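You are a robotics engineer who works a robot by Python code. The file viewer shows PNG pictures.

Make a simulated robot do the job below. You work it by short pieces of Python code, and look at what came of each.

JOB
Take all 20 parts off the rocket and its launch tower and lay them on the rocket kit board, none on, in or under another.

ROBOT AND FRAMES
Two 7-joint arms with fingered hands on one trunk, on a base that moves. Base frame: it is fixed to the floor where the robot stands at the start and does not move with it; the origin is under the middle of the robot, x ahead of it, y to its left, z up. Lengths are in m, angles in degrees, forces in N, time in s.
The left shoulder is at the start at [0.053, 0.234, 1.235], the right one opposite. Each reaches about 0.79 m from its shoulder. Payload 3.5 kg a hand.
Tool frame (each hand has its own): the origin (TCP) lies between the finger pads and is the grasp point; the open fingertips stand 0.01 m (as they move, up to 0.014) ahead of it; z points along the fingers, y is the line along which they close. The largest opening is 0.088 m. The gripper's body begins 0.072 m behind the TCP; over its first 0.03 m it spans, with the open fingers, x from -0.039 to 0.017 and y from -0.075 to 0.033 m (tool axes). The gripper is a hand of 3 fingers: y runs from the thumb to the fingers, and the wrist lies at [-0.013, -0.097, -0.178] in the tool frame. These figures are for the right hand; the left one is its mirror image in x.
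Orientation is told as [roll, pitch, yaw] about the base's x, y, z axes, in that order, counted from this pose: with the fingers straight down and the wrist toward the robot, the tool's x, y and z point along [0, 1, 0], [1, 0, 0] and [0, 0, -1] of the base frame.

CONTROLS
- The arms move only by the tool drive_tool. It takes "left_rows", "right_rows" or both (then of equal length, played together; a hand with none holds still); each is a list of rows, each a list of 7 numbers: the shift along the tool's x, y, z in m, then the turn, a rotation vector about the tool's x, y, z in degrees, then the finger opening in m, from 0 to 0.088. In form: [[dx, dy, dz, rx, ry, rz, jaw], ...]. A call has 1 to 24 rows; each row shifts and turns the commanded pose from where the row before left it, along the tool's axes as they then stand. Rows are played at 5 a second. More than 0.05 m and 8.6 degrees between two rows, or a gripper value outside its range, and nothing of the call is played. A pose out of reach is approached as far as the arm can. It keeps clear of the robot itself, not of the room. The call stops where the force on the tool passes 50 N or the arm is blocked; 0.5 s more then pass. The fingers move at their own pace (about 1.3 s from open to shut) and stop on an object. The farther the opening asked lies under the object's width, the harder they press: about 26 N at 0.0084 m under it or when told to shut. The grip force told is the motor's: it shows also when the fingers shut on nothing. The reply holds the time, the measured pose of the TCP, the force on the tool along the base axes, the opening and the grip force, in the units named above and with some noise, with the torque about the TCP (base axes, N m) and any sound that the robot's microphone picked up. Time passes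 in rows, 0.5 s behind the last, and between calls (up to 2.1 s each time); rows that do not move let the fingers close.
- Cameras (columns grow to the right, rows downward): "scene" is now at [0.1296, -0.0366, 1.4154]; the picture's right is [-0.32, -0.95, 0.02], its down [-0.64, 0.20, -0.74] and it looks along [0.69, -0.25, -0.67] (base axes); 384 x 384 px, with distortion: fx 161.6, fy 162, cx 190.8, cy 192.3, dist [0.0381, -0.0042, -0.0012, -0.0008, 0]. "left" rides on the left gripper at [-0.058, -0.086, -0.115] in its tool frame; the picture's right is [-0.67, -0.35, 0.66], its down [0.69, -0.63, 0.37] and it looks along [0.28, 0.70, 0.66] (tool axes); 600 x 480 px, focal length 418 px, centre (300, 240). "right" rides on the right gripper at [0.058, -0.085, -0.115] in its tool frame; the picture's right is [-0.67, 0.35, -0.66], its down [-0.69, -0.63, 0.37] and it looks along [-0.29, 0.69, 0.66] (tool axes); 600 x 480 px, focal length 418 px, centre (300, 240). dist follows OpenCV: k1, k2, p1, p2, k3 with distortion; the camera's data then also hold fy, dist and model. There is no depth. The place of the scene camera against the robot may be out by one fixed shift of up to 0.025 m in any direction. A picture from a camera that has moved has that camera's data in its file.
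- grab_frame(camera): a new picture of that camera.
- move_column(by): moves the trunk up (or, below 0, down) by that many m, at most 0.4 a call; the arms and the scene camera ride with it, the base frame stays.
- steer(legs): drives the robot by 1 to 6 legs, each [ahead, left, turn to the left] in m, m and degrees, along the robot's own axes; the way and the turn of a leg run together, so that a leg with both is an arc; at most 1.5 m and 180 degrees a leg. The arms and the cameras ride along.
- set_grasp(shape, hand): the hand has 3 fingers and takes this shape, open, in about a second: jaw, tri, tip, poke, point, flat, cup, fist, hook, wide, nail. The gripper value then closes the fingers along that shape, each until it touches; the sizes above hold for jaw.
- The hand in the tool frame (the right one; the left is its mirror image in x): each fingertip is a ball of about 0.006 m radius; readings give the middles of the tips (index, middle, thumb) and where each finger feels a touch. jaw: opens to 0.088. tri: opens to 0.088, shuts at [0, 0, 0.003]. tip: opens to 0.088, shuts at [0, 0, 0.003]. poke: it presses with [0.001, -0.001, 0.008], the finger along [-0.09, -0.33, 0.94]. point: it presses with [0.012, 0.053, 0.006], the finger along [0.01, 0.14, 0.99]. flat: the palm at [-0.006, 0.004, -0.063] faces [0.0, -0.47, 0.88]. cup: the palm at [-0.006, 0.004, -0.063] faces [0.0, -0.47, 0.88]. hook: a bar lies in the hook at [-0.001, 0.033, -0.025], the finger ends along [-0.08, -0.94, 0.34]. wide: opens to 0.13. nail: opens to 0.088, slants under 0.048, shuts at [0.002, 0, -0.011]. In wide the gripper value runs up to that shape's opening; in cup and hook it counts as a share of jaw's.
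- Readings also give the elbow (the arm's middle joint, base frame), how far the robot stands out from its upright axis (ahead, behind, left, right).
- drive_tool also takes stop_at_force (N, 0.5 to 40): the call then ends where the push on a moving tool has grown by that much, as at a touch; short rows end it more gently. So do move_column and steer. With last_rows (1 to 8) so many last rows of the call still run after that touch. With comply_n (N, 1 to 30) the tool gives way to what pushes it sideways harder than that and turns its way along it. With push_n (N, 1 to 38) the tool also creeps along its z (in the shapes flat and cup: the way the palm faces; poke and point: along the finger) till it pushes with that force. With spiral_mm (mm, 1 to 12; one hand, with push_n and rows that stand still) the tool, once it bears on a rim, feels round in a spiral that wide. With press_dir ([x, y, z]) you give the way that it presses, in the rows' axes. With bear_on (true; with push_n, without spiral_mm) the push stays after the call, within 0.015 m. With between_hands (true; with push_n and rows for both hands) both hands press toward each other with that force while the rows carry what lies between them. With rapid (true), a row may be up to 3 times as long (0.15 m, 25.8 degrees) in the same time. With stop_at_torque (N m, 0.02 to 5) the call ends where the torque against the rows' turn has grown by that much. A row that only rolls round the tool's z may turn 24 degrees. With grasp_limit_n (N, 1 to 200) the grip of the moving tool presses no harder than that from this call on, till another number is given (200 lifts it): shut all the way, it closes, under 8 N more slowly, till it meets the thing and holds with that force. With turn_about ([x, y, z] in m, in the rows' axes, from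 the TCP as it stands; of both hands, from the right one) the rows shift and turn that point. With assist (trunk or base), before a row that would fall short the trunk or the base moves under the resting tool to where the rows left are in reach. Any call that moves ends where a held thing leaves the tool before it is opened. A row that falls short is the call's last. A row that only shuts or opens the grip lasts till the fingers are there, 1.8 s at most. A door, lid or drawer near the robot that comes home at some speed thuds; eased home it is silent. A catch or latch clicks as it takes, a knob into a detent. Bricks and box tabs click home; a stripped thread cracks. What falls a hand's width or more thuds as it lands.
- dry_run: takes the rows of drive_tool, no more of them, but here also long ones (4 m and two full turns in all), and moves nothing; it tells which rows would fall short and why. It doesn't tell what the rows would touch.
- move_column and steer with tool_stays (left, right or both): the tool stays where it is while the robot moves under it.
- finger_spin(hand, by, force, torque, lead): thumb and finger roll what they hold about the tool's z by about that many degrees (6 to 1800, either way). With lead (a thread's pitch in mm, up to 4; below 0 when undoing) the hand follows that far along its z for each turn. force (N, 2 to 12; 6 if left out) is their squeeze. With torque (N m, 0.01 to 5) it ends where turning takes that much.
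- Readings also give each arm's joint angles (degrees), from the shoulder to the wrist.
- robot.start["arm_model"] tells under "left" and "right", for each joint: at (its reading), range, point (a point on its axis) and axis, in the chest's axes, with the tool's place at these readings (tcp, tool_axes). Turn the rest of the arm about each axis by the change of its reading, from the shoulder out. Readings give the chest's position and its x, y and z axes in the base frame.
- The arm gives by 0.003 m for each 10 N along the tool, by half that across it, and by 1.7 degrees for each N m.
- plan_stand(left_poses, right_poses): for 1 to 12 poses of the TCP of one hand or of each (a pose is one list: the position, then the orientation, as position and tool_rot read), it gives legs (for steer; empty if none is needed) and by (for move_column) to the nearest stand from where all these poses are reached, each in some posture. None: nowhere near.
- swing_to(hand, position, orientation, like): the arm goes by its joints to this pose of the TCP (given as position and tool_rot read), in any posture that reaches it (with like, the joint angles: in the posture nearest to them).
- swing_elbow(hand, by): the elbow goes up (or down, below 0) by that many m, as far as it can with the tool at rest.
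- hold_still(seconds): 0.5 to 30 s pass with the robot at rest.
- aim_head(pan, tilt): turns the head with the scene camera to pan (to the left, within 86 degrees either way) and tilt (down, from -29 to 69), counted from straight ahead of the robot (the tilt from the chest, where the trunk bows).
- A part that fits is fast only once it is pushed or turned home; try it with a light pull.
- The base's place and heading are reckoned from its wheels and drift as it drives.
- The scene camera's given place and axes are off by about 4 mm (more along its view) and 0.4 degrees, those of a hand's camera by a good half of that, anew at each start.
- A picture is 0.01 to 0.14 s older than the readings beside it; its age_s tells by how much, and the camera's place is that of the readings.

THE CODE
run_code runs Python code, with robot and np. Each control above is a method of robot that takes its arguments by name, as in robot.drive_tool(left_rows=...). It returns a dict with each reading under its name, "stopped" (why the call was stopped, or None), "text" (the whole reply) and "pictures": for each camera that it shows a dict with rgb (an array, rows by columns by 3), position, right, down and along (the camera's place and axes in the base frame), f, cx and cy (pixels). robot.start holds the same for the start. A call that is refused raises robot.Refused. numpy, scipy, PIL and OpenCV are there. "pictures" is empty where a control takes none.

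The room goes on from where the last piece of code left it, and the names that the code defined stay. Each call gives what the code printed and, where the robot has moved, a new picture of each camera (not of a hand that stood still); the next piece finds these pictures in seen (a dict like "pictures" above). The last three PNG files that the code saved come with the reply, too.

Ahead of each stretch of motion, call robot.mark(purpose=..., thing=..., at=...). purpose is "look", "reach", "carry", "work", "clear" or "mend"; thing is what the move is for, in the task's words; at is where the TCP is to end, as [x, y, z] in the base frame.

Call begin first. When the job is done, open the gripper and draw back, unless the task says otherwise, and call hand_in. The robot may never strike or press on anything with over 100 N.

Request:
begin()

```text
The code runs in /workdir/runs/start0.
time: 0.0
left_position: [0.4705, -0.0294, 1.1267]
left_tool_rot: [0.0, 0.1, 0.2]
left_force: [-0.6, -0.2, 0.4]
left_moment: [0.02, 0.01, 0.0]
left_finger_gap: 0.0876
left_grasp_force: 0.0
left_shape: jaw
left_fingertips: [[-0.0046, 0.0494, 0.0024], [0.0086, 0.0503, 0.0027], [-0.0006, -0.0505, 0.0011]]
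left_joint angles: [97.3, 32.4, -67.3, 103.3, 100.5, -116.6, 127.3]
left_elbow: [0.3487, 0.2683, 1.2741]
right_position: [0.3797, -0.4136, 1.1961]
right_tool_rot: [0.1, 0.2, 0.0]
right_force: [0.7, -0.1, -0.1]
right_moment: [0.02, 0.0, -0.01]
right_finger_gap: 0.0875
right_grasp_force: 0.1
right_shape: jaw
right_fingertips: [[0.0047, 0.0489, 0.0021], [-0.0087, 0.0501, 0.003], [-0.0002, -0.0504, 0.0011]]
right_joint angles: [63.1, 125.2, -47.5, 122.5, -91.8, 65.1, -172.4]
right_elbow: [0.002, -0.5013, 1.3646]
trunk travel left (down, up): [-0.293, 0.162]
robot x, y, heading: [-0.0012, -0.0024, -0.2]
stands out: [0.534, 0.236, 0.323, 0.578]
chest position: [-0.0069, -0.0027, 1.218]
chest axes: [[0.9973, 0.0001, -0.0729], [0.0, 1.0, 0.0015], [0.0729, -0.0015, 0.9973]]
head pan, tilt: [-18.9, 38.4]
at 0 s; pictures: scene, right, left
```

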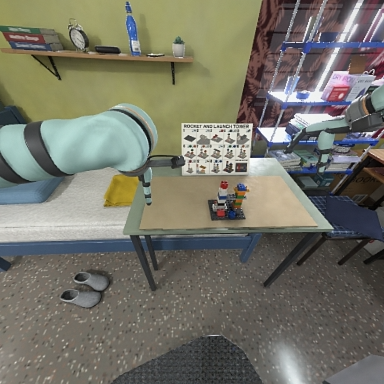

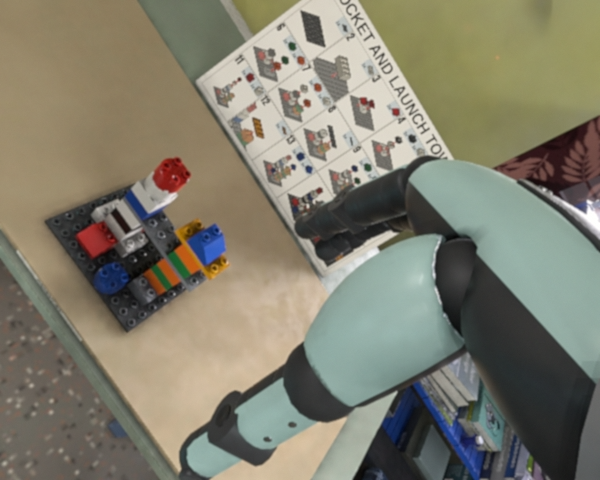

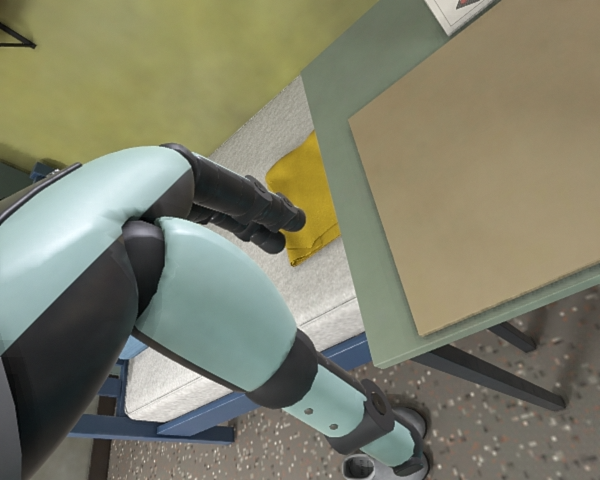

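```python
import numpy as np, cv2, os, json
from PIL import Image
print(robot.start.keys())
P=robot.start['pictures']
for k,v in P.items():
    print(k,{a:(b if a!='rgb' else b.shape) for a,b in v.items()})
def save(img,name,box=None,s=1):
    im=Image.fromarray(img)
    if box: im=im.crop(box)
    if s!=1: im=im.resize((int(im.width*s),int(im.height*s)),Image.BICUBIC)
    im.save(name)
save(P['scene']['rgb'],'a.png',(160,110,290,240),8)
save(P['right']['rgb'],'b.png',(30,130,260,350),4.5)
save(P['right']['rgb'],'c.png',(180,0,460,280),4)
print(robot.start['arm_model'])
print(os.getcwd(), os.listdir('.'))
```

```text
dict_keys(['stopped', 'text', 'time', 'left_position', 'left_tool_rot', 'left_force', 'left_moment', 'left_finger_gap', 'left_grasp_force', 'left_shape', 'left_fingertips', 'left_joint angles', 'left_elbow', 'right_position', 'right_tool_rot', 'right_force', 'right_moment', 'right_finger_gap', 'right_grasp_force', 'right_shape', 'right_fingertips', 'right_joint angles', 'right_elbow', 'trunk travel left (down, up)', 'robot x, y, heading', 'stands out', 'chest position', 'chest axes', 'head pan, tilt', 'pictures', 'arm_model'])
scene {'position': array([ 0.1296, -0.0366,  1.4154]), 'right': array([-0.3224, -0.9463,  0.0222]), 'down': array([-0.6433,  0.2019, -0.7385]), 'along': array([ 0.6944, -0.2524, -0.6738]), 'f': 161.6, 'cx': 190.8, 'cy': 192.3, 'fy': 162.0, 'dist': array([ 0.0381, -0.0042, -0.0012, -0.0008,  0.    ]), 'model': 'radial', 'age_s': 0.038, 'rgb': (384, 384, 3)}
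right {'position': array([ 0.2955, -0.3564,  1.3106]), 'right': array([ 0.3491, -0.6705,  0.6546]), 'down': array([-0.6307, -0.6847, -0.3651]), 'along': array([ 0.6931, -0.2854, -0.662 ]), 'f': 418.1, 'cx': 300.0, 'cy': 240.0, 'age_s': 0.042, 'rgb': (480, 600, 3)}
left {'position': array([ 0.3853, -0.0886,  1.2407]), 'right': array([-0.3486, -0.6701, -0.6553]), 'down': array([-0.6306,  0.685 , -0.365 ]), 'along': array([ 0.6934,  0.286 , -0.6613]), 'f': 418.1, 'cx': 300.0, 'cy': 240.0, 'age_s': 0.028, 'rgb': (480, 600, 3)}
{'left': {'at': [97.31, 32.45, -67.27, 103.3, 100.49, -116.59, 127.33], 'range': [[-66.0, 170.0], [-23.0, 147.0], [-147.0, 147.0], [2.0, 144.0], [-164.0, 164.0], [-164.0, 164.0], [-172.0, 172.0]], 'point': [[0.0374, 0.1748, 0.0008], [0.0572, 0.2356, 0.0222], [0.1436, 0.2551, 0.04], [0.3507, 0.2724, 0.0853], [0.3758, 0.1809, 0.0996], [0.3692, -0.0127, 0.1162], [0.4054, -0.0127, 0.0749]], 'axis': [[0.0005, -0.9558, -0.2941], [-0.1291, -0.2917, 0.9478], [-0.9565, -0.2154, -0.1966], [0.2202, -0.0911, -0.9712], [0.0339, 0.9957, -0.0858], [-0.8478, 0.5244, -0.0791], [-0.6592, 0.0014, 0.752]], 'slides': [False, False, False, False, False, False, False], 'tcp': [0.4789, -0.0257, -0.0539], 'tool_axes': [[-0.0007, 1.0, -0.0025], [0.9973, 0.0009, 0.0739], [0.0739, -0.0025, -0.9973]]}, 'right': {'at': [63.1, 125.19, -47.51, 122.47, -91.85, 65.12, -172.4], 'range': [[-66.0, 170.0], [-23.0, 147.0], [-147.0, 147.0], [2.0, 144.0], [-164.0, 164.0], [-164.0, 164.0], [-172.0, 172.0]], 'point': [[0.0374, -0.1712, 0.0013], [0.0551, -0.2353, 0.0119], [0.0301, -0.3136, 0.0494], [-0.0013, -0.5001, 0.1468], [0.0918, -0.491, 0.1682], [0.2732, -0.4224, 0.1809], [0.3095, -0.4225, 0.1396]], 'axis': [[-0.0007, -0.9549, 0.2969], [-0.4508, -0.2648, -0.8525], [-0.2766, -0.8666, 0.4154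], [-0.2409, 0.481, 0.843], [0.9334, 0.3529, 0.0654], [0.2433, 0.8577, -0.4529], [0.6591, -0.0009, -0.7521]], 'slides': [False, False, False, False, False, False, False], 'tcp': [0.3829, -0.41, 0.0107], 'tool_axes': [[-0.0003, 1.0, -0.0015], [0.9973, 0.0004, 0.0738], [0.0738, -0.0015, -0.9973]]}}
/workdir/runs/start0 ['now.json', '.link', '.new', 'a.png', '.mark', 'c.png', '.shown', 'printed.txt', 'pics', 'b.png']
at 0 s; pictures: a.png, b.png, c.png
```

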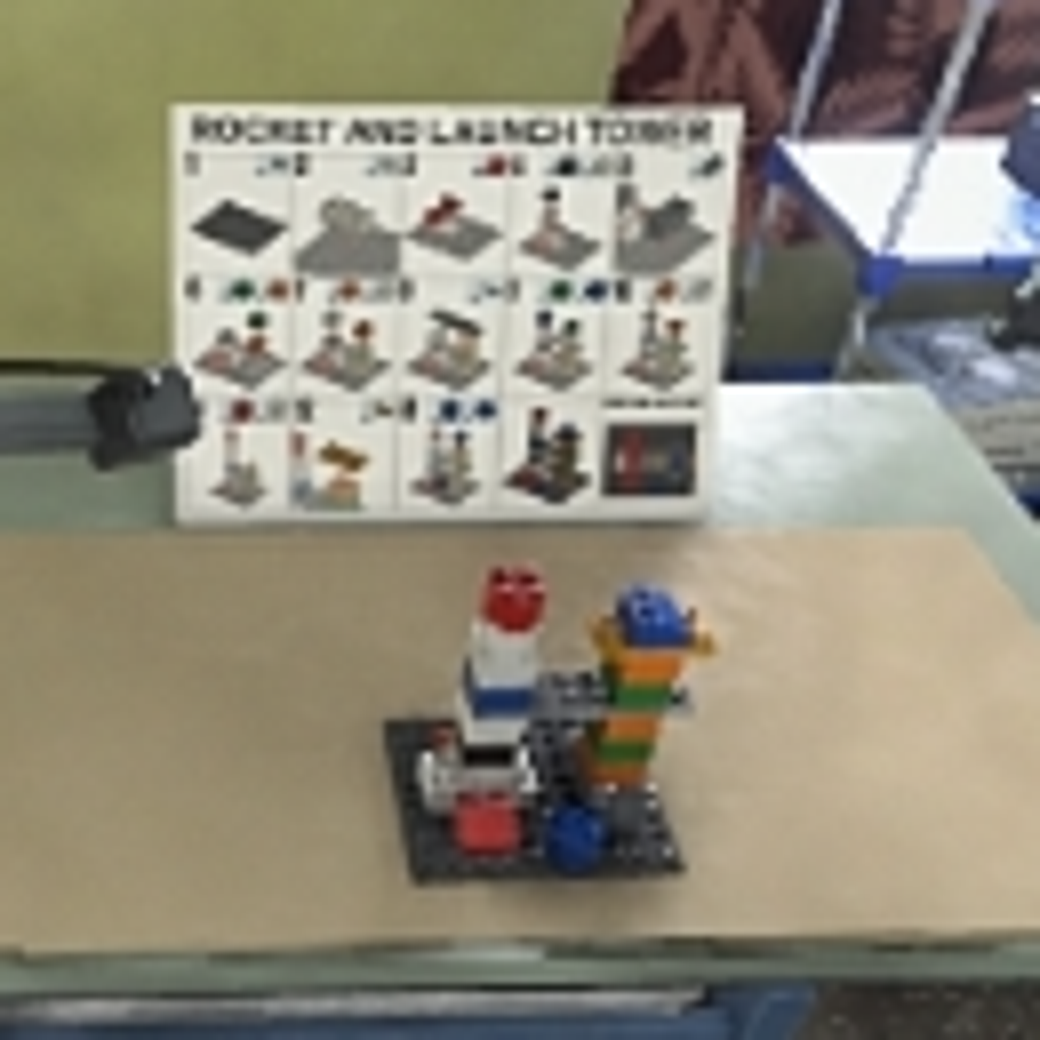

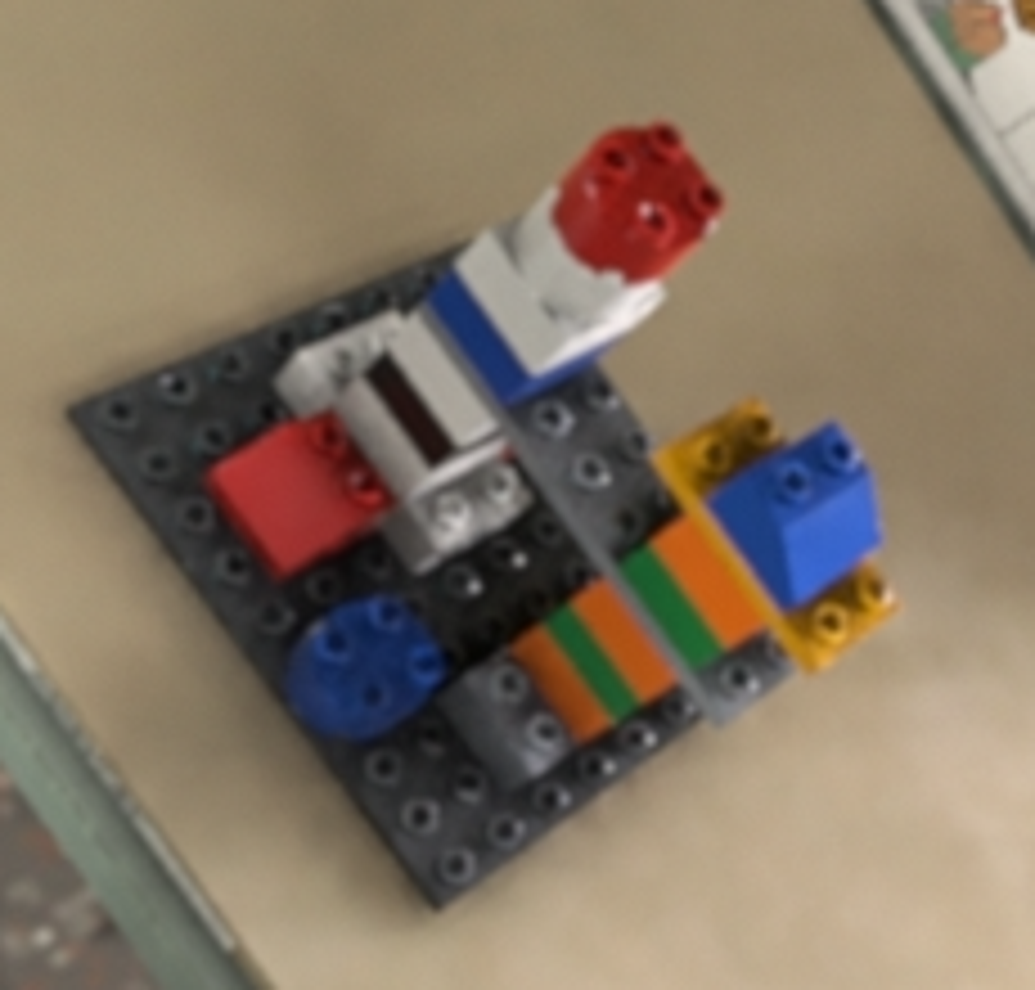

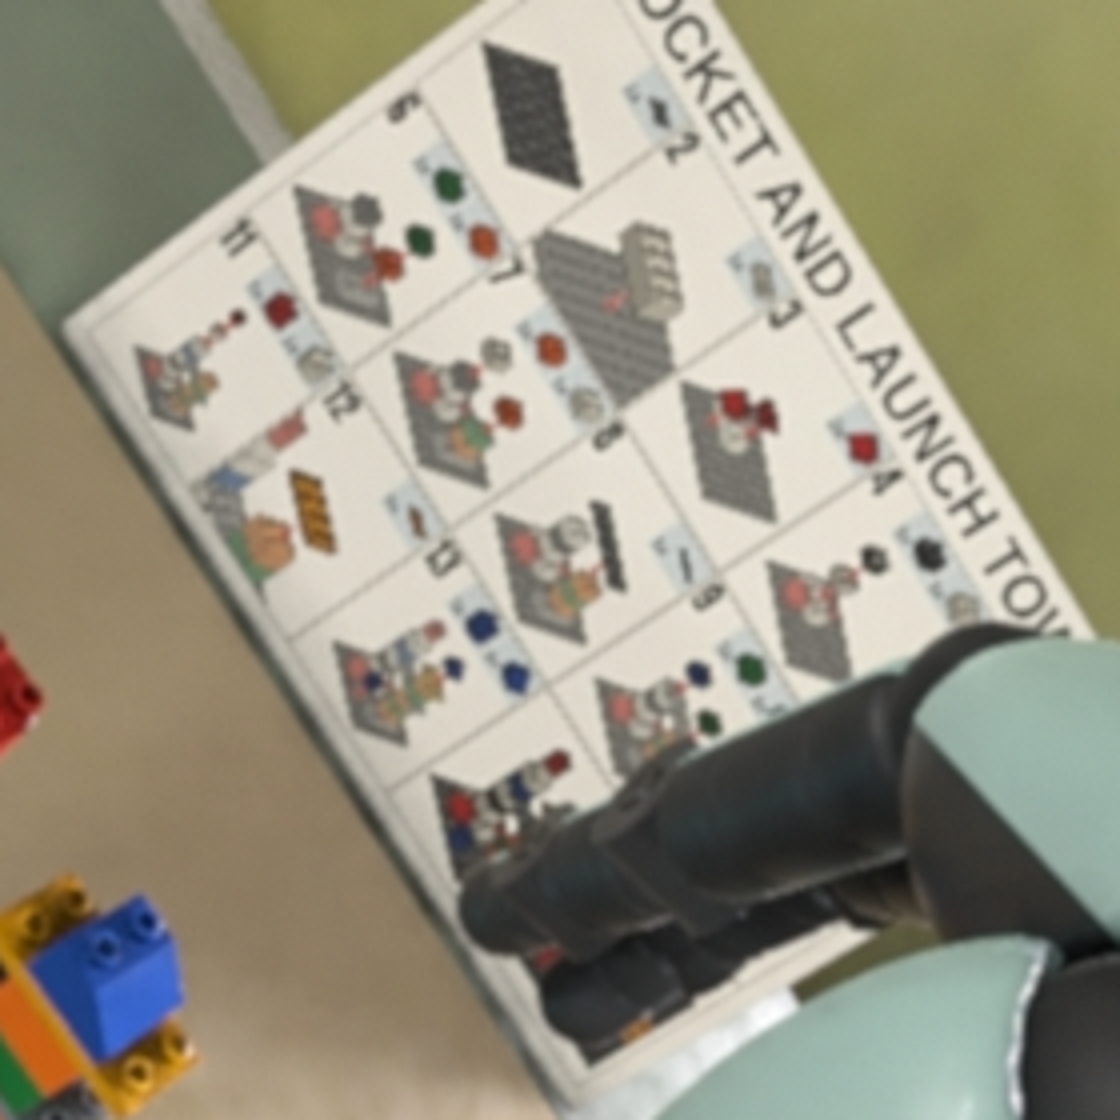

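```python
from scipy.spatial.transform import Rotation as Rot
from scipy.optimize import least_squares
np.set_printoptions(precision=4,suppress=True,linewidth=160)
def camR(c):
    M=np.stack([c['right'],c['down'],c['along']],1)
    U,_,Vt=np.linalg.svd(M); return U@Vt
def Kd(c):
    K=np.array([[c['f'],0,c['cx']],[0,c.get('fy',c['f']),c['cy']],[0,0,1.]])
    return K,np.array(c.get('dist',np.zeros(5)),float)
def proj(c,X):
    X=np.atleast_2d(np.array(X,float)); Y=(X-c['position'])@camR(c)
    K,d=Kd(c)
    return cv2.projectPoints(Y,np.zeros(3),np.zeros(3),K,d)[0].reshape(-1,2)
def ray(c,uv):
    K,d=Kd(c); n=cv2.undistortPoints(np.array([[uv]],float),K,d).ravel()
    v=camR(c)@np.array([n[0],n[1],1]); return v/np.linalg.norm(v)
def onz(c,uv,z):
    v=ray(c,uv); return c['position']+v*(z-c['position'][2])/v[2]
def tri(obs):
    A=np.zeros((3,3));b=np.zeros(3)
    for c,uv in obs:
        v=ray(c,uv);M=np.eye(3)-np.outer(v,v);A+=M;b+=M@c['position']
    X=np.linalg.solve(A,b)
    return X,[np.round(proj(c,X)[0]-uv,1) for c,uv in obs]
def avg(cam,n=8):
    fr=[]
    for i in range(n):
        r=robot.grab_frame(camera=cam); c=r['pictures'][cam]; fr.append(c['rgb'].astype(float))
    c=dict(c); c['rgb']=np.clip(np.mean(fr,0),0,255).astype(np.uint8); return c,r
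S0,r=avg('scene'); R0,r=avg('right'); L0,r=avg('left')
print(r['text'])
print(tri([(S0,(211.9,220.3)),(R0,(45.1,220.7))]))
print(tri([(S0,(245.8,219)),(R0,(127.1,331.8))]))
print(tri([(S0,(160+515/8,110+580/8)),(R0,(30+662/4.5,130+180/4.5))]))
save(S0['rgb'],'a.png',(110,100,350,260),5)
save(R0['rgb'],'b.png',(30,130,260,350),5)
```

```text
taken
(array([ 0.5274, -0.2859,  0.8314]), [array([-0.2, -0.3]), array([-0.8,  1.4])])
(array([ 0.4832, -0.431 ,  0.8396]), [array([-0.5, -0.5]), array([-1.1,  2.6])])
(array([ 0.5743, -0.3456,  0.9959]), [array([0.2, 0.4]), array([ 1.2, -1.7])])
at 0 s; pictures: a.png, b.png
```

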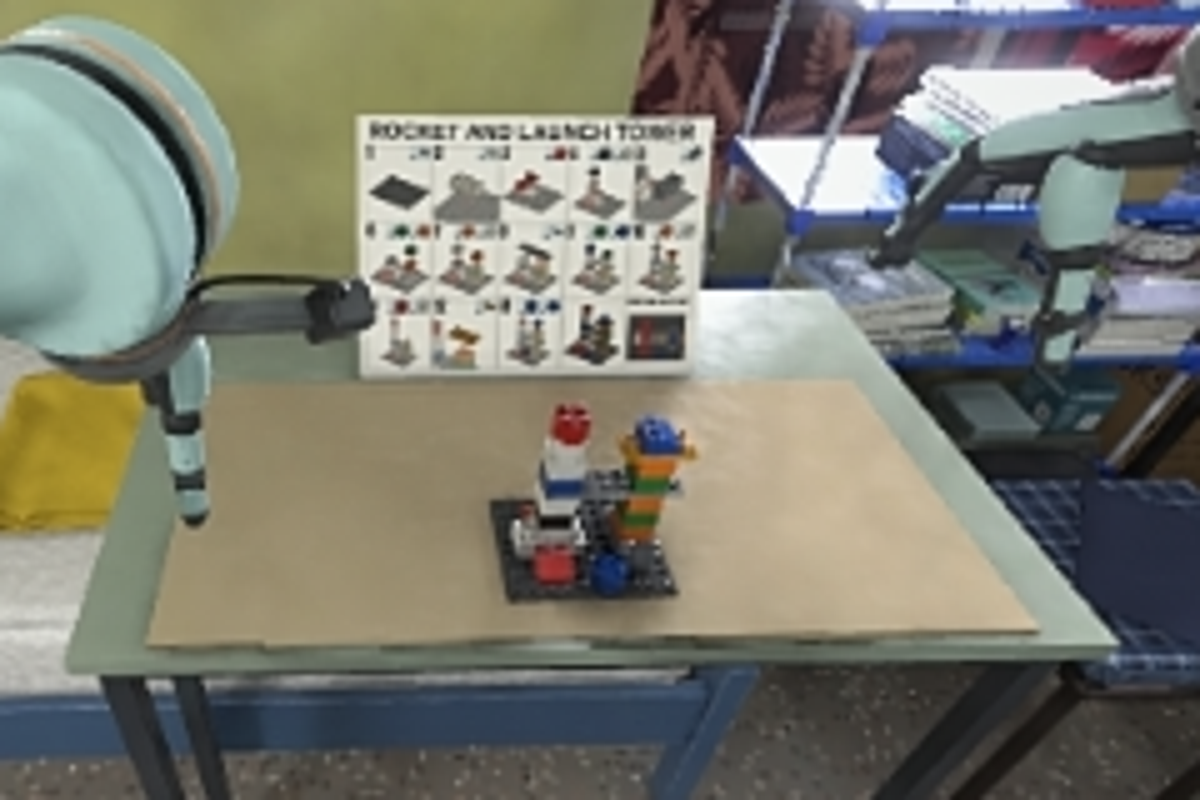

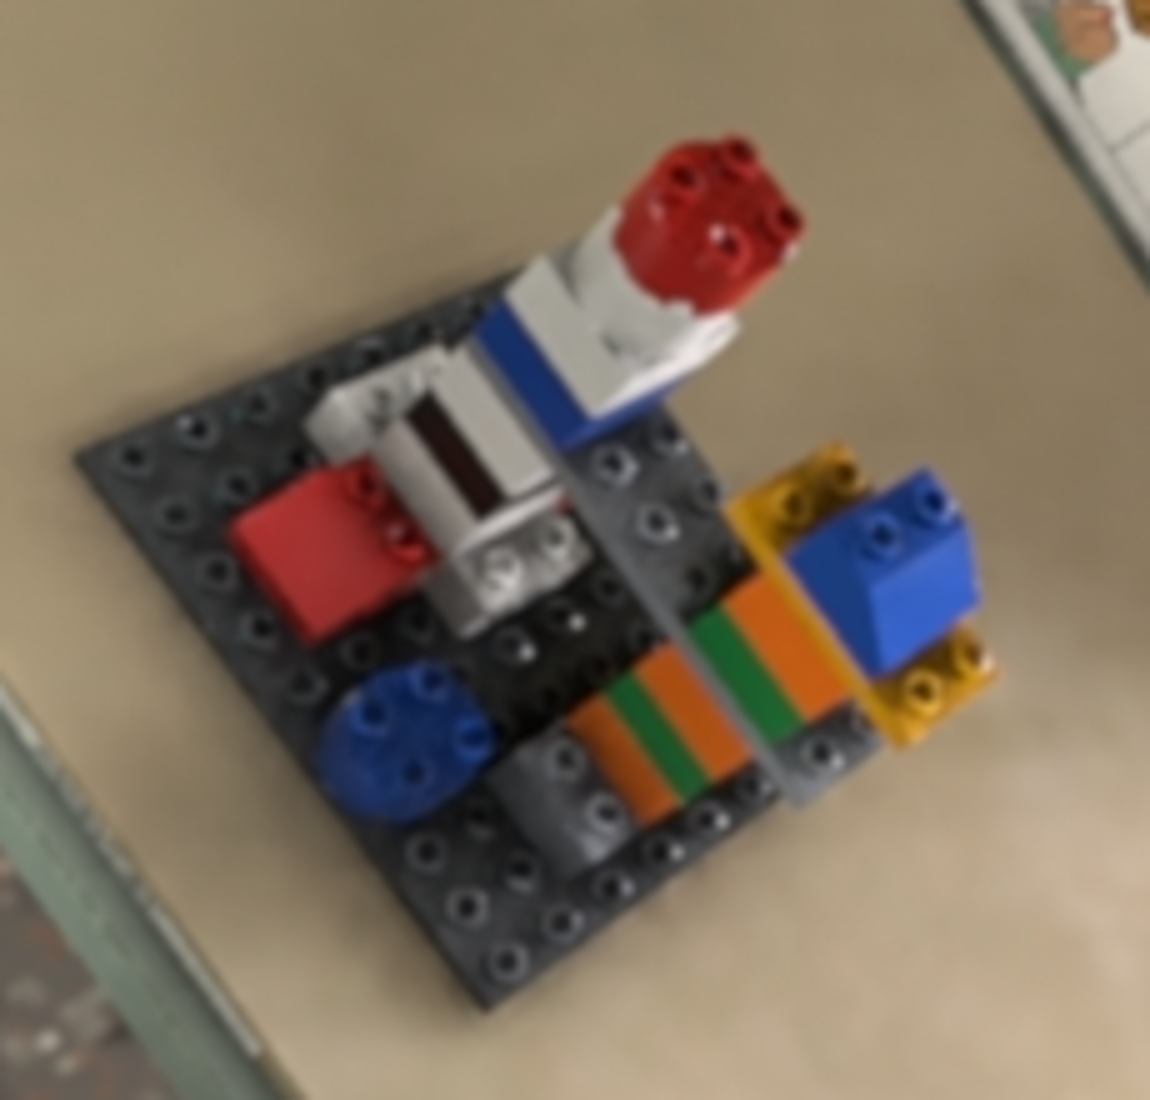

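```python
def cr(p,o=(30,130),s=5): return (o[0]+p[0]/s-0.5,o[1]+p[1]/s-0.5)
# model coords: i along front edge (left->right), j to the back, k height
obsR=[((0,0),(133,458)),((1,0),(176,515)),((2,0),(218,571)),((3,0),(261,629)),((4,0),(305,683)),((7,0),(427,851)),((8,0),(467,907)),((9,0),(507,961)),
((0,1),(198,429)),((0,2),(258,404)),((0,3),(318,378)),((0,4),(372,354)),((0,5),(426,331)),((0,6),(474,310)),
((9,1),(561,921)),((9,2),(613,886)),((9,3),(663,851)),((9,4),(710,818)),((9,5),(755,785)),((1,1),(238,485)),((8,1),(521,869)),((7,1),(480,815)),((4,1),(362,652))]
def W(p,i,j,h=0,pitch=0.016):
    x,y,z,yaw=p[:4]; c,s=np.cos(yaw),np.sin(yaw)
    u=np.array([s,-c,0]); v=np.array([c,s,0])
    return np.array([x,y,z])+u*(i-4.5)*pitch+v*(j-3.5)*pitch+np.array([0,0,h])
def res(p): return np.concatenate([proj(R0,W(p,*ij))[0]-cr(uv) for ij,uv in obsR])
f=least_squares(res,[0.56,-0.37,0.83,-0.3]); print(f.x,np.degrees(f.x[3]),np.abs(f.fun).max())
p0=f.x
for nm,ij in [('FL',(-.5,-.5)),('FR',(9.5,-.5)),('BL',(-.5,7.5)),('BR',(9.5,7.5))]:
    X=W(p0,*ij,-0.0045); print(nm,X,(proj(S0,X)[0]+.5-(110,100))*5,(proj(R0,X)[0]+.5-(30,130))*5)
# heights of studs
def hfit(ij,uv):
    g=least_squares(lambda h:proj(R0,W(p0,ij[0],ij[1],h[0]))[0]-cr(uv),[0.05]); return g.x[0],g.fun
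for nm,uv in [('red',(722,242)),('red2',(683,178)),('blueround',(413,772)),('blueround',(373,712)),('gray',(603,813)),('gray',(566,759)),('white',(502,568)),('white',(556,539)),('grayplate',(657,522)),('grayplate',(612,464)),('grayplate',(820,753)),('yellow',(922,692)),('yellow',(794,506)),('blueslope',(881,535)),('blueslope',(932,499)),('redsl',(404,537)),('redsl',(367,487))]:
    out=[]
    for i in range(-1,11):
        for j in range(8):
            h,e=hfit((i,j),uv)
            if np.linalg.norm(e)<1.5 and h>0: out.append((i,j,round(h,4),round(h/0.0192,2),round(np.linalg.norm(e),1)))
    print(nm,out)
```

```text
[ 0.58   -0.3745  0.8178 -0.2588] -14.827862963655033 0.540615952442181
FL [ 0.5386 -0.2807  0.8133] [498.843  606.7426] [ 72.9229 449.1191]
FR [ 0.4977 -0.4354  0.8133] [667.6575 599.8756] [ 493.972  1012.3218]
BL [ 0.6623 -0.3135  0.8133] [479.996  508.1577] [524.436 262.813]
BR [ 0.6214 -0.4682  0.8133] [630.1601 503.0131] [865.138  739.7669]
red [(2, 6, np.float64(0.0989), np.float64(5.15), np.float64(1.2)), (3, 3, np.float64(0.1586), np.float64(8.26), np.float64(0.5))]
red2 [(1, 6, np.float64(0.1009), np.float64(5.26), np.float64(0.5)), (2, 3, np.float64(0.1595), np.float64(8.31), np.float64(1.2))]
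blueround [(6, 0, np.float64(0.0183), np.float64(0.95), np.float64(0.2))]
blueround [(5, 0, np.float64(0.0201), np.float64(1.05), np.float64(0.3))]
gray [(8, 0, np.float64(0.0767), np.float64(4.0), np.float64(0.3)), (8, 1, np.float64(0.047), np.float64(2.45), np.float64(0.3)), (8, 2, np.float64(0.0172), np.float64(0.89), np.float64(0.2))]
gray [(7, 1, np.float64(0.0479), np.float64(2.49), np.float64(0.9)), (7, 2, np.float64(0.0182), np.float64(0.95), np.float64(0.1))]
white [(4, 3, np.float64(0.0179), np.float64(0.93), np.float64(0.6))]
white [(4, 4, np.float64(0.0189), np.float64(0.98), np.float64(0.8)), (5, 0, np.float64(0.1247), np.float64(6.5), np.float64(1.2))]
grayplate [(5, 3, np.float64(0.0832), np.float64(4.33), np.float64(0.7))]
grayplate [(4, 3, np.float64(0.0821), np.float64(4.28), np.float64(0.5))]
grayplate [(9, 2, np.float64(0.1065), np.float64(5.55), np.float64(0.9)), (9, 3, np.float64(0.0824), np.float64(4.29), np.float64(0.0)), (9, 4, np.float64(0.0584), np.float64(3.04), np.float64(0.9))]
yellow [(9, 2, np.float64(0.1482), np.float64(7.72), np.float64(0.5)), (9, 3, np.float64(0.1268), np.float64(6.6), np.float64(0.4)), (9, 4, np.float64(0.1053), np.float64(5.48), np.float64(1.3))]
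yellow [(6, 3, np.float64(0.1277), np.float64(6.65), np.float64(0.9)), (6, 4, np.float64(0.1064), np.float64(5.54), np.float64(0.8))]
blueslope [(7, 2, np.float64(0.1665), np.float64(8.67), np.float64(1.5)), (7, 3, np.float64(0.1461), np.float64(7.61), np.float64(0.5)), (7, 4, np.float64(0.1257), np.float64(6.55), np.float64(0.3)), (7, 5, np.float64(0.1053), np.float64(5.48), np.float64(1.0))]
blueslope [(7, 3, np.float64(0.1659), np.float64(8.64), np.float64(0.8)), (7, 4, np.float64(0.1467), np.float64(7.64), np.float64(0.1)), (7, 5, np.float64(0.1275), np.float64(6.64), np.float64(0.8))]
redsl [(3, 2, np.float64(0.0186), np.float64(0.97), np.float64(0.5))]
redsl [(2, 2, np.float64(0.0179), np.float64(0.93), np.float64(0.8))]
at 0 s; pictures: none, as the robot has not moved
```

```python
save(L0['rgb'],'a.png',(400,0,520,80),8)
save(R0['rgb'],'b.png',(170,40,290,120),8)
BH=0.0192;PH=0.0064;SH=0.0034
# name: i0,i1,j0,j1,zbottom,height,kind
parts={
'white 2x4':(1,4,3,4,0,BH,'b'),'red slope front':(2,3,1,2,0,BH,'s-j'),'red slope back':(2,3,5,6,0,BH,'s+j'),
'white1':(2,3,3,4,BH,BH,'b'),'black':(2,3,3,4,2*BH,BH,'b'),'white3':(2,3,3,4,3*BH,BH,'b'),
'grey plate':(2,9,3,4,4*BH,PH,'b'),'blue':(2,3,3,4,4*BH+PH,BH,'b'),'white5':(2,3,3,4,5*BH+PH,BH,'b'),
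'white round':(2,3,3,4,6*BH+PH,BH,'r'),'red round':(2,3,3,4,7*BH+PH,BH,'r'),
'grey 2x4':(7,8,2,5,0,BH,'b'),'orange1':(7,8,3,4,BH,BH,'b'),'green2':(7,8,3,4,2*BH,BH,'b'),'orange3':(7,8,3,4,3*BH,BH,'b'),
'green4':(7,8,3,4,4*BH+PH,BH,'b'),'orange5':(7,8,3,4,5*BH+PH,BH,'b'),'yellow plate':(6,9,3,4,6*BH+PH,PH,'b'),
'blue slope':(7,8,3,4,6*BH+2*PH,BH,'s+i'),'blue round':(5,6,0,1,0,BH,'r')}
def edges(p,nm,z0=-SH):
    i0,i1,j0,j1,zb,h,k=parts[nm]; E=[]
    if k=='r':
        for z in (zb,zb+h):
            pts=[W(p,(i0+i1)/2+np.cos(a),(j0+j1)/2+np.sin(a),z0+z) for a in np.linspace(0,2*np.pi,25)]
            E+=list(zip(pts[:-1],pts[1:]))
        return E
    c=[(i0-.5,j0-.5),(i1+.5,j0-.5),(i1+.5,j1+.5),(i0-.5,j1+.5)]
    for a in range(4):
        b=(a+1)%4
        E+= [(W(p,*c[a],z0+zb),W(p,*c[b],z0+zb)),(W(p,*c[a],z0+zb+h),W(p,*c[b],z0+zb+h)),(W(p,*c[a],z0+zb),W(p,*c[a],z0+zb+h))]
    return E
def overlay(c,p,names,box,s,fn,pts=()):
    im=Image.fromarray(c['rgb']).crop(box); im=np.array(im.resize((int(im.width*s),int(im.height*s)),Image.BICUBIC))
    T=lambda X:tuple(np.round(((proj(c,X)[0]+.5-box[:2])*s-.5)*16).astype(int))
    for nm in names:
        for a,b in edges(p,nm): cv2.line(im,T(a),T(b),(0,255,255),1,cv2.LINE_AA,4)
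    for X in pts: cv2.circle(im,T(X),48,(255,0,255),1,cv2.LINE_AA,4)
    Image.fromarray(im).save(fn)
overlay(R0,p0,parts,(30,130,260,350),5,'c.png')
```

```text
at 0 s; pictures: a.png, b.png, c.png
```

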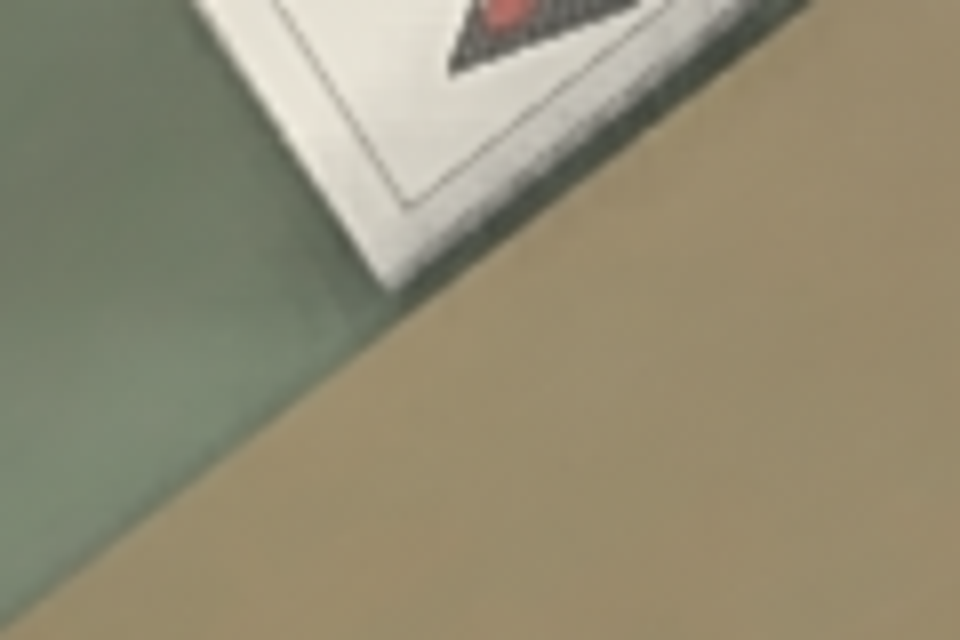

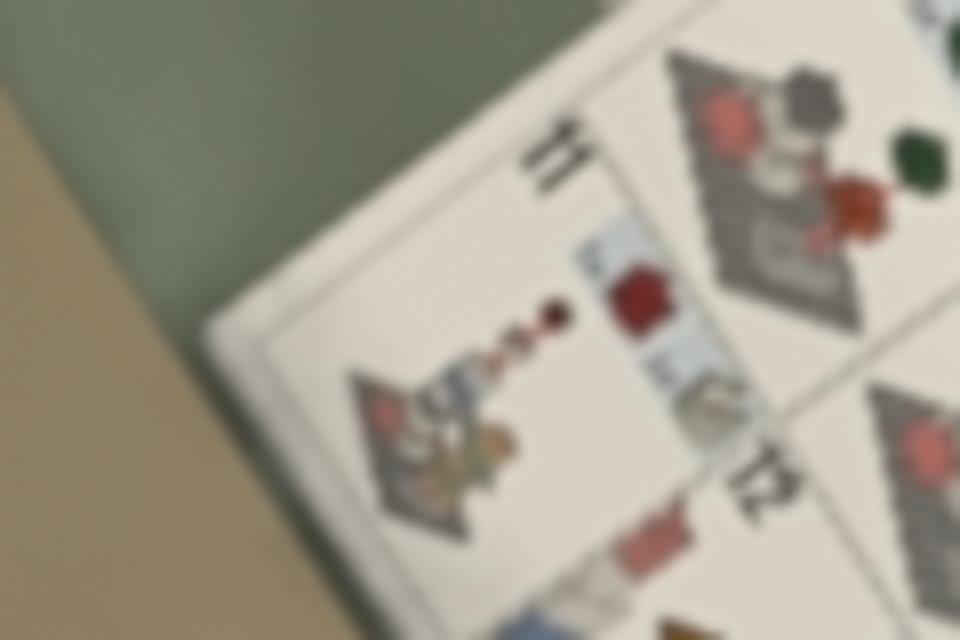

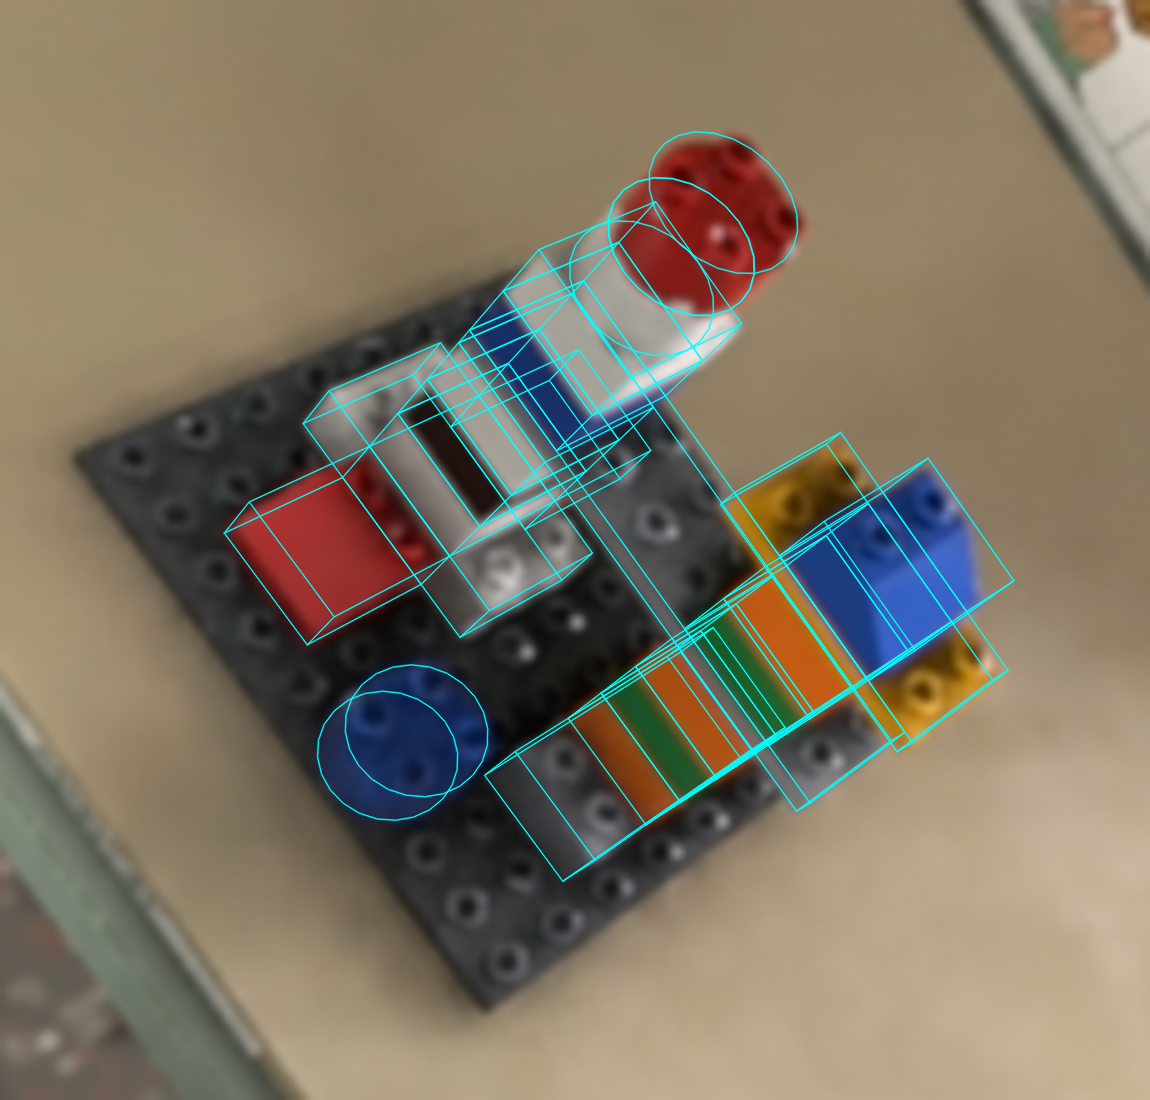

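```python
print('sheet corner',tri([(L0,cr((410,208),(400,0),8)),(R0,cr((257,345),(170,40),8))]))
print('sheet corner',tri([(L0,cr((390,292),(400,0),8)),(R0,cr((203,328),(170,40),8))]))
print('sheet corner',tri([(L0,cr((449,76),(400,0),8)),(R0,cr((349,369),(170,40),8))]))
print('sheet corner S',tri([(L0,cr((390,292),(400,0),8)),(S0,cr((360,377),(110,100),5))]))
print('board FL',tri([(L0,(419,335)),(S0,cr((147,646),(110,100),5))]))
print('table FL',tri([(L0,(374,364)),(S0,cr((66,668),(110,100),5))]))
zb=0.808
def ij(p,X):
    x,y,z,yaw=p[:4]; c,s=np.cos(yaw),np.sin(yaw); d=np.array(X)-[x,y,z]
    return np.array([d@[s,-c,0],d@[c,s,0],d[2]])
for nm,uv in [('FL',(147,646)),('FR',(1040,631)),('BR',(853,379)),('BL',(212,383)),('pFL',(508,602)),('pFR',(679,595)),('pBL',(489,500))]:
    X=onz(S0,cr(uv,(110,100),5),zb); print(nm,X,ij(p0,X))
for nm,uv in [('FL',(419,335)),('BL',(348,121))]:
    X=onz(L0,uv,zb); print('L',nm,X,ij(p0,X))
for uv in [(0,228),(165,478),(135,0),(325,290)]:
    X=onz(R0,uv,zb); print('R',X,ij(p0,X))
R00=np.array([[0,1,0],[1,0,0],[0,0,-1.]]).T
def rpy2R(rpy): return Rot.from_euler('xyz',rpy,degrees=True).as_matrix()@R00
def R2rpy(R): return Rot.from_matrix(R@R00.T).as_euler('xyz',degrees=True)
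state=dict(robot.start)
def pose(h,st=None):
    st=st or state
    return np.array(st[h+'_position'],float),rpy2R(st[h+'_tool_rot'])
def rel(a,b,g):
    return list(a[1].T@(b[0]-a[0]))+list(np.degrees(Rot.from_matrix(a[1].T@b[1]).as_rotvec()))+[g]
yaw=np.degrees(p0[3])
Rg=rpy2R([0,0,yaw])
a=pose('right')
way=[(W(p0,2.5,3.5,0.20),Rg),(W(p0,2.5,3.5,0.145),Rg),(W(p0,2.5,3.5,0.2),Rg),(W(p0,22,3.5,0.2),Rg),(W(p0,22,3.5,0.0),Rg),(W(p0,22,14,0.0),Rg),(W(p0,22,-2,0.0),Rg),(W(p0,7,3,0.0),Rg)]
rows=[]
for b in way: rows.append(rel(a,b,0.06)); a=b
print(robot.dry_run(right_rows=rows)['text'])
```

```text
sheet corner (array([ 0.8952, -0.2645,  0.8326]), [array([0.7, 0.7]), array([ 0.6, -0.6])])
sheet corner (array([ 0.8937, -0.2543,  0.8253]), [array([0.3, 0.3]), array([ 0.2, -0.2])])
sheet corner (array([ 0.8981, -0.2811,  0.8437]), [array([0.6, 0.6]), array([ 0.5, -0.5])])
sheet corner S (array([ 0.7958, -0.223 ,  0.9068]), [array([ 0.1, -1.1]), array([-0.1,  0.2])])
board FL (array([0.5951, 0.0294, 0.8106]), [array([-2. ,  0.1]), array([0.5, 0.2])])
table FL (array([0.6155, 0.1034, 0.7835]), [array([-0.7, -0.1]), array([0.2, 0.1])])
FL [0.5987 0.0315 0.808 ] [-0.3972 -0.0858 -0.0098]
FR [ 0.3677 -0.7437  0.808 ] [ 0.4112 -0.1107 -0.0098]
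BR [ 0.7363 -0.8573  0.808 ] [ 0.4268  0.2746 -0.0098]
BL [ 0.9679 -0.0822  0.808 ] [-0.3818  0.3002 -0.0098]
pFL [ 0.5446 -0.2934  0.808 ] [-0.0694 -0.055  -0.0098]
pFR [ 0.5026 -0.4524  0.808 ] [ 0.0952 -0.0548 -0.0098]
pBL [ 0.6753 -0.3298  0.808 ] [-0.0676  0.0807 -0.0098]
L FL [0.5949 0.028  0.808 ] [-0.3929 -0.0886 -0.0098]
L BL [ 0.9549 -0.0789  0.808 ] [-0.3816  0.2868 -0.0098]
R [ 0.502  -0.2598  0.808 ] [-0.0908 -0.1047 -0.0098]
R [ 0.3984 -0.5696  0.808 ] [ 0.2351 -0.1256 -0.0098]
R [ 0.9442 -0.0931  0.808 ] [-0.3652  0.2801 -0.0098]
R [ 0.777  -0.6636  0.808 ] [ 0.2291  0.2644 -0.0098]
right hand would fall short: row 4, 5, 6, 7 (row 4: joint 7 at its end (1 is at the shoulder); short by 0.067 m and 1.0 degrees; another posture of the arm reaches the last pose; with assist the robot looks for a place from which the rows are in reach)
right fingertips at the last pose, as now bent (base frame): [[0.61, -0.418, 0.819], [0.607, -0.432, 0.818], [0.513, -0.397, 0.82]]
at 0 s; pictures: scene
```

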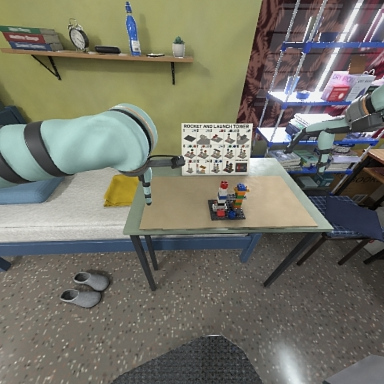

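```python
AM=robot.start['arm_model']
def chest(st=None):
    st=st or state
    C=np.array(st['chest axes'],float).T; U,_,Vt=np.linalg.svd(C)
    return np.array(st['chest position'],float),U@Vt
def fk(h,q,ch=None,full=False):
    m=AM[h]; ch=ch or chest()
    Rr=np.eye(3); t=np.zeros(3); pts=[]
    for k in range(7):
        ax=np.array(m['axis'][k]); ax=ax/np.linalg.norm(ax); pt=np.array(m['point'][k])
        pts.append(ch[0]+ch[1]@(Rr@pt+t))
        Rk=Rot.from_rotvec(ax*np.radians(q[k]-m['at'][k])).as_matrix()
        t=Rr@(pt-Rk@pt)+t; Rr=Rr@Rk
    p=ch[0]+ch[1]@(Rr@np.array(m['tcp'])+t); T=np.array(m['tool_axes']).T
    U,_,Vt=np.linalg.svd(T); Rt=ch[1]@Rr@(U@Vt)
    return (p,Rt,np.array(pts)) if full else (p,Rt)
print(fk('right',AM['right']['at'],full=True))
def ik(h,P,q0,ch=None,w=2e-5,mid=0):
    rg=np.array(AM[h]['range']); q0=np.clip(q0,rg[:,0]+.5,rg[:,1]-.5); c=rg.mean(1); hw=(rg[:,1]-rg[:,0])/2
    def r(q):
        p,R=fk(h,q,ch)
        return np.concatenate([p-P[0],0.2*Rot.from_matrix(R@P[1].T).as_rotvec(),w*(q-q0),mid*((q-c)/hw)**3])
    f=least_squares(r,q0,bounds=(rg[:,0],rg[:,1]),x_scale=50,max_nfev=60)
    return f.x,np.linalg.norm(f.fun[:6])
rng=np.random.default_rng(0)
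def allik(h,P,n=25,ch=None):
    rg=np.array(AM[h]['range']); out=[]
    for k in range(n):
        q,e=ik(h,P,rng.uniform(rg[:,0],rg[:,1]),ch,w=0,mid=2e-3)
        if e<1.5e-3 and not any(np.abs(q-o).max()<15 for o in out): out.append(q)
    return out
for P_ in [(W(p0,2.5,3.5,0.145),Rg),(W(p0,7.5,3.5,0.01),Rg),(W(p0,18,3.5,0.0),Rg),(W(p0,-8,3.5,0.0),Rg)]:
    print(P_[0])
    for q in allik('right',P_): print('  ',q.round(0),fk('right',q,full=True)[2][3])
```

```text
(array([ 0.3758, -0.4127,  1.2001]), array([[-0.0004,  1.    ,  0.0009],
       [ 1.    ,  0.0004,  0.    ],
       [ 0.    ,  0.0009, -1.    ]]), array([[ 0.0305, -0.1739,  1.2163],
       [ 0.0489, -0.238 ,  1.2255],
       [ 0.0267, -0.3164,  1.2646],
       [ 0.0025, -0.503 ,  1.3638],
       [ 0.0969, -0.4939,  1.3783],
       [ 0.2788, -0.4253,  1.3779],
       [ 0.312 , -0.4254,  1.334 ]]))
[ 0.5882 -0.3435  0.9628]
   [ 71.  69. -77.  89.  72. -63.  83.] [ 0.2494 -0.4647  1.2187]
   [ 95. -14. 114.  89. -34. -67. -37.] [ 0.3207 -0.1049  1.1878]
   [  87.   69. -102.   89. -133.   51. -119.] [ 0.2625 -0.4496  1.2676]
   [ 39.  40. -12.  88.  57. -98.  63.] [ 0.2297 -0.4067  1.0496]
   [ 54.  63. -50.  88.  69. -76.  77.] [ 0.2374 -0.4642  1.156 ]
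   [ 51.  -5.  44.  88. 128. 102. 131.] [ 0.2677 -0.1964  1.0205]
   [ 96. -13. 116.  89. 110.  65. 106.] [ 0.3218 -0.1052  1.1937]
[ 0.5677 -0.4209  0.8278]
   [ 42.  60. -53.  73.  57. -50.  63.] [ 0.208  -0.4666  1.1056]
   [ 51.  63. -70.  73.  58. -43.  70.] [ 0.2234 -0.4694  1.138 ]
   [  66.   65.  -96.   73. -139.   33. -115.] [ 0.2495 -0.4601  1.1813]
   [ 71.  -5. 105.  73. 131.  62. 104.] [ 0.311  -0.1831  1.0847]
   [ 53.  -5.  74.  73. 140.  72. 120.] [ 0.2687 -0.2047  1.0199]
   [ 34.  52. -33.  72.  54. -58.  54.] [ 0.1931 -0.4518  1.0643]
[ 0.5247 -0.5833  0.8178]
   [ 43.  23.  65.  51.  22. -72. -23.] [ 0.241  -0.3542  1.0211]
   [  74.   63. -139.   51. -135.  -12.  -74.] [ 0.2567 -0.4559  1.1957]
   [ 34.  29.  42.  51.  38. -70. -10.] [ 0.2086 -0.386   1.0128]
   [ 36.  65. -47.  51.  89. -34.  14.] [ 0.1787 -0.4881  1.1123]
   [ 62.  21. 108.  51. 133.  66.  94.] [ 0.2987 -0.3287  1.081 ]
   [  27.   51.   -8.   50. -138.   52.  161.] [ 0.1694 -0.4609  1.0561]
   [ 27.  51.  -6.  50.  68. -52.   8.] [ 0.1697 -0.4592  1.0541]
   [  69.   66. -126.   51.    3.   10.  128.] [ 0.2425 -0.4676  1.1893]
   [ 28.  42.  12.  50.  57. -60.   3.] [ 0.1776 -0.4343  1.0308]
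[ 0.6312 -0.1811  0.8178]
   [  82.   30. -112.   58. -135.   45. -100.] [ 0.3423 -0.2918  1.1702]
   [ 55.  26. -52.  58.  43. -69.  81.] [ 0.2924 -0.3091  1.0605]
   [ 47.  17. -29.  57.  29. -73.  68.] [ 0.2709 -0.2796  1.0237]
   [  45.    9.  -12.   57.  156.   74. -163.] [ 0.2586 -0.2484  1.007 ]
   [ 51. -17.  43.  57. 125.  61. 170.] [ 0.2501 -0.1373  1.0231]
   [ 64.  31. -75.  58.  53. -62.  91.] [ 0.3136 -0.318   1.1028]
   [ 44.   7. -10.  57.  15. -74.  56.] [ 0.2569 -0.2425  1.0052]
   [ 80. -23. 109.  58. -58. -36.  -9.] [ 0.2859 -0.0858  1.1135]
at 0 s; pictures: none, as the robot has not moved
```

```python
def U(p,u,v,h=0):
    x,y,z,yaw=p[:4]; c,s=np.cos(yaw),np.sin(yaw)
    return np.array([x+u*s+v*c,y-u*c+v*s,z+h])
def dry(way,h='right',g=0.05):
    a=pose(h); rows=[]
    for b in way: rows.append(rel(a,b,g)); a=b
    return robot.dry_run(**{h+'_rows':rows})['text'].split('\n')[0]
for u in (-0.24,-0.18,-0.125,0.125,0.18,0.24,0.3):
    for v in (-0.045,0.03,0.105):
        src=-0.032 if u<0 else 0.048
        t=dry([(U(p0,src,0,0.19),Rg),(U(p0,src,0,0.12),Rg),(U(p0,u,v,0.08),Rg),(U(p0,u,v,0.0),Rg)])
        print(u,v,t[:150])
print(robot.plan_stand(right_poses=[list(U(p0,u,v,z))+[0,0,yaw] for u,v,z in [(-0.03,0,0.2),(-0.03,0,0),(0.125,-0.04,0),(0.33,-0.04,0),(0.33,0.19,0),(0.125,0.19,0)]])['text'])
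```

```text
-0.24 -0.045 every row is in reach
-0.24 0.03 every row is in reach
-0.24 0.105 right hand would fall short: row 3, 4 (row 3: the arm is stretched; short by 0.035 m and 0.0 degrees; the last pose is in reach with the trunk moved b
-0.18 -0.045 every row is in reach
-0.18 0.03 every row is in reach
-0.18 0.105 right hand would fall short: row 3, 4 (row 3: the arm is stretched; short by 0.009 m and 0.0 degrees; the last pose is in reach with the trunk moved b
-0.125 -0.045 every row is in reach
-0.125 0.03 every row is in reach
-0.125 0.105 right hand would fall short: row 4 (row 4: the arm is stretched; short by 0.058 m and 0.0 degrees; the last pose is in reach with the trunk moved by -
0.125 -0.045 every row is in reach
0.125 0.03 every row is in reach
0.125 0.105 right hand would fall short: row 3, 4 (row 3: joint 7 at its end (1 is at the shoulder); short by 0.027 m and 0.0 degrees; the last pose is in reach w
0.18 -0.045 every row is in reach
0.18 0.03 right hand would fall short: row 4 (row 4: joint 7 at its end (1 is at the shoulder); short by 0.015 m and 0.0 degrees; another posture of the arm rea
0.18 0.105 right hand would fall short: row 3, 4 (row 3: joint 7 at its end (1 is at the shoulder); short by 0.053 m and 0.0 degrees; the last pose is in reach w
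0.24 -0.045 every row is in reach
0.24 0.03 right hand would fall short: row 3, 4 (row 3: joint 7 at its end (1 is at the shoulder); short by 0.045 m and 0.0 degrees; another posture of the arm 
0.24 0.105 right hand would fall short: row 3, 4 (row 3: joint 7 at its end (1 is at the shoulder); short by 0.097 m and 0.0 degrees; the last pose is in reach w
0.3 -0.045 right hand would fall short: row 3, 4 (row 3: joint 7 at its end (1 is at the shoulder); short by 0.049 m and 0.0 degrees; another posture of the arm 
0.3 0.03 right hand would fall short: row 3, 4 (row 3: joint 7 at its end (1 is at the shoulder); short by 0.096 m and 0.0 degrees; the last pose is in reach w
0.3 0.105 right hand would fall short: row 3, 4 (row 3: joint 7 at its end (1 is at the shoulder); short by 0.145 m and 0.0 degrees; the last pose is in reach w
legs: [[0.225, -0.225, 0.0]]
by: 0.0
at 0 s; pictures: scene
```

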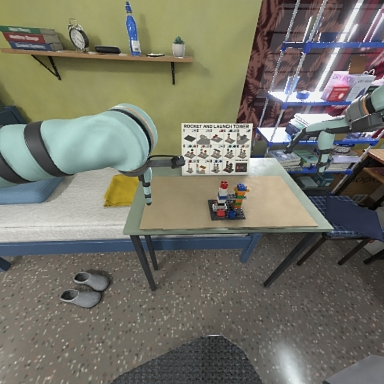

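```python
print('base front',[onz(S0,(215,336),z) for z in (0.1,0.2,0.3)])
Rz=lambda y:rpy2R([0,0,y])
for xm,ym in [(0.44,0.0),(0.44,0.06),(0.48,0.06),(0.44,0.12)]:
    pp=np.array([xm,ym,p0[2],0]); print('stand',xm,ym)
    print(' picks',dry([(U(pp,-0.032,0,0.19),Rz(0)),(U(pp,-0.032,0,0.0),Rz(0)),(U(pp,0.048,0,0.17),Rz(0)),(U(pp,0.048,0,0.0),Rz(0)),(U(pp,0.016,-0.048,0.0),Rz(0)),(U(pp,0.048,0,0.0),Rz(-90)),(U(pp,-0.032,0.032,0.0),Rz(-90)),(U(pp,-0.032,-0.032,0.0),Rz(-90))],'left')[:200])
    for u in (-0.13,-0.24,-0.34):
        o=[]
        for v in (-0.045,0.03,0.105,0.18):
            t=dry([(U(pp,-0.032,0,0.19),Rz(0)),(U(pp,-0.032,0,0.12),Rz(0)),(U(pp,u,v,0.08),Rz(0)),(U(pp,u,v,0.0),Rz(0))],'left')
            o.append('ok' if t.startswith('every') else t[28:95])
        print('  ',u,o)
```

```text
base front [array([ 0.2195, -0.2537,  0.1   ]), array([ 0.2127, -0.2372,  0.2   ]), array([ 0.2059, -0.2207,  0.3   ])]
stand 0.44 0.0
 picks every row is in reach
   -0.13 ['ok', 'ok', 'ok', 'ok']
   -0.24 ['ok', 'ok', 'ok', 'ok']
   -0.34 ['ok', 'ok', 'ok', 'ok']
stand 0.44 0.06
 picks every row is in reach
   -0.13 ['ok', 'ok', 'ok', 'ok']
   -0.24 ['ok', 'ok', 'ok', 'ok']
   -0.34 ['ok', 'ok', 'ok', 'ok']
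stand 0.48 0.06
 picks every row is in reach
   -0.13 ['ok', 'ok', 'ok', 'ok']
   -0.24 ['ok', 'ok', 'ok', 'ok']
   -0.34 ['ok', 'ok', 'ok', 'ok']
stand 0.44 0.12
 picks every row is in reach
   -0.13 ['ok', 'ok', 'ok', 'ok']
   -0.24 ['ok', 'ok', 'ok', 'ok']
   -0.34 ['ok', 'ok', 'ok', 'ok']
at 0 s; pictures: scene
```

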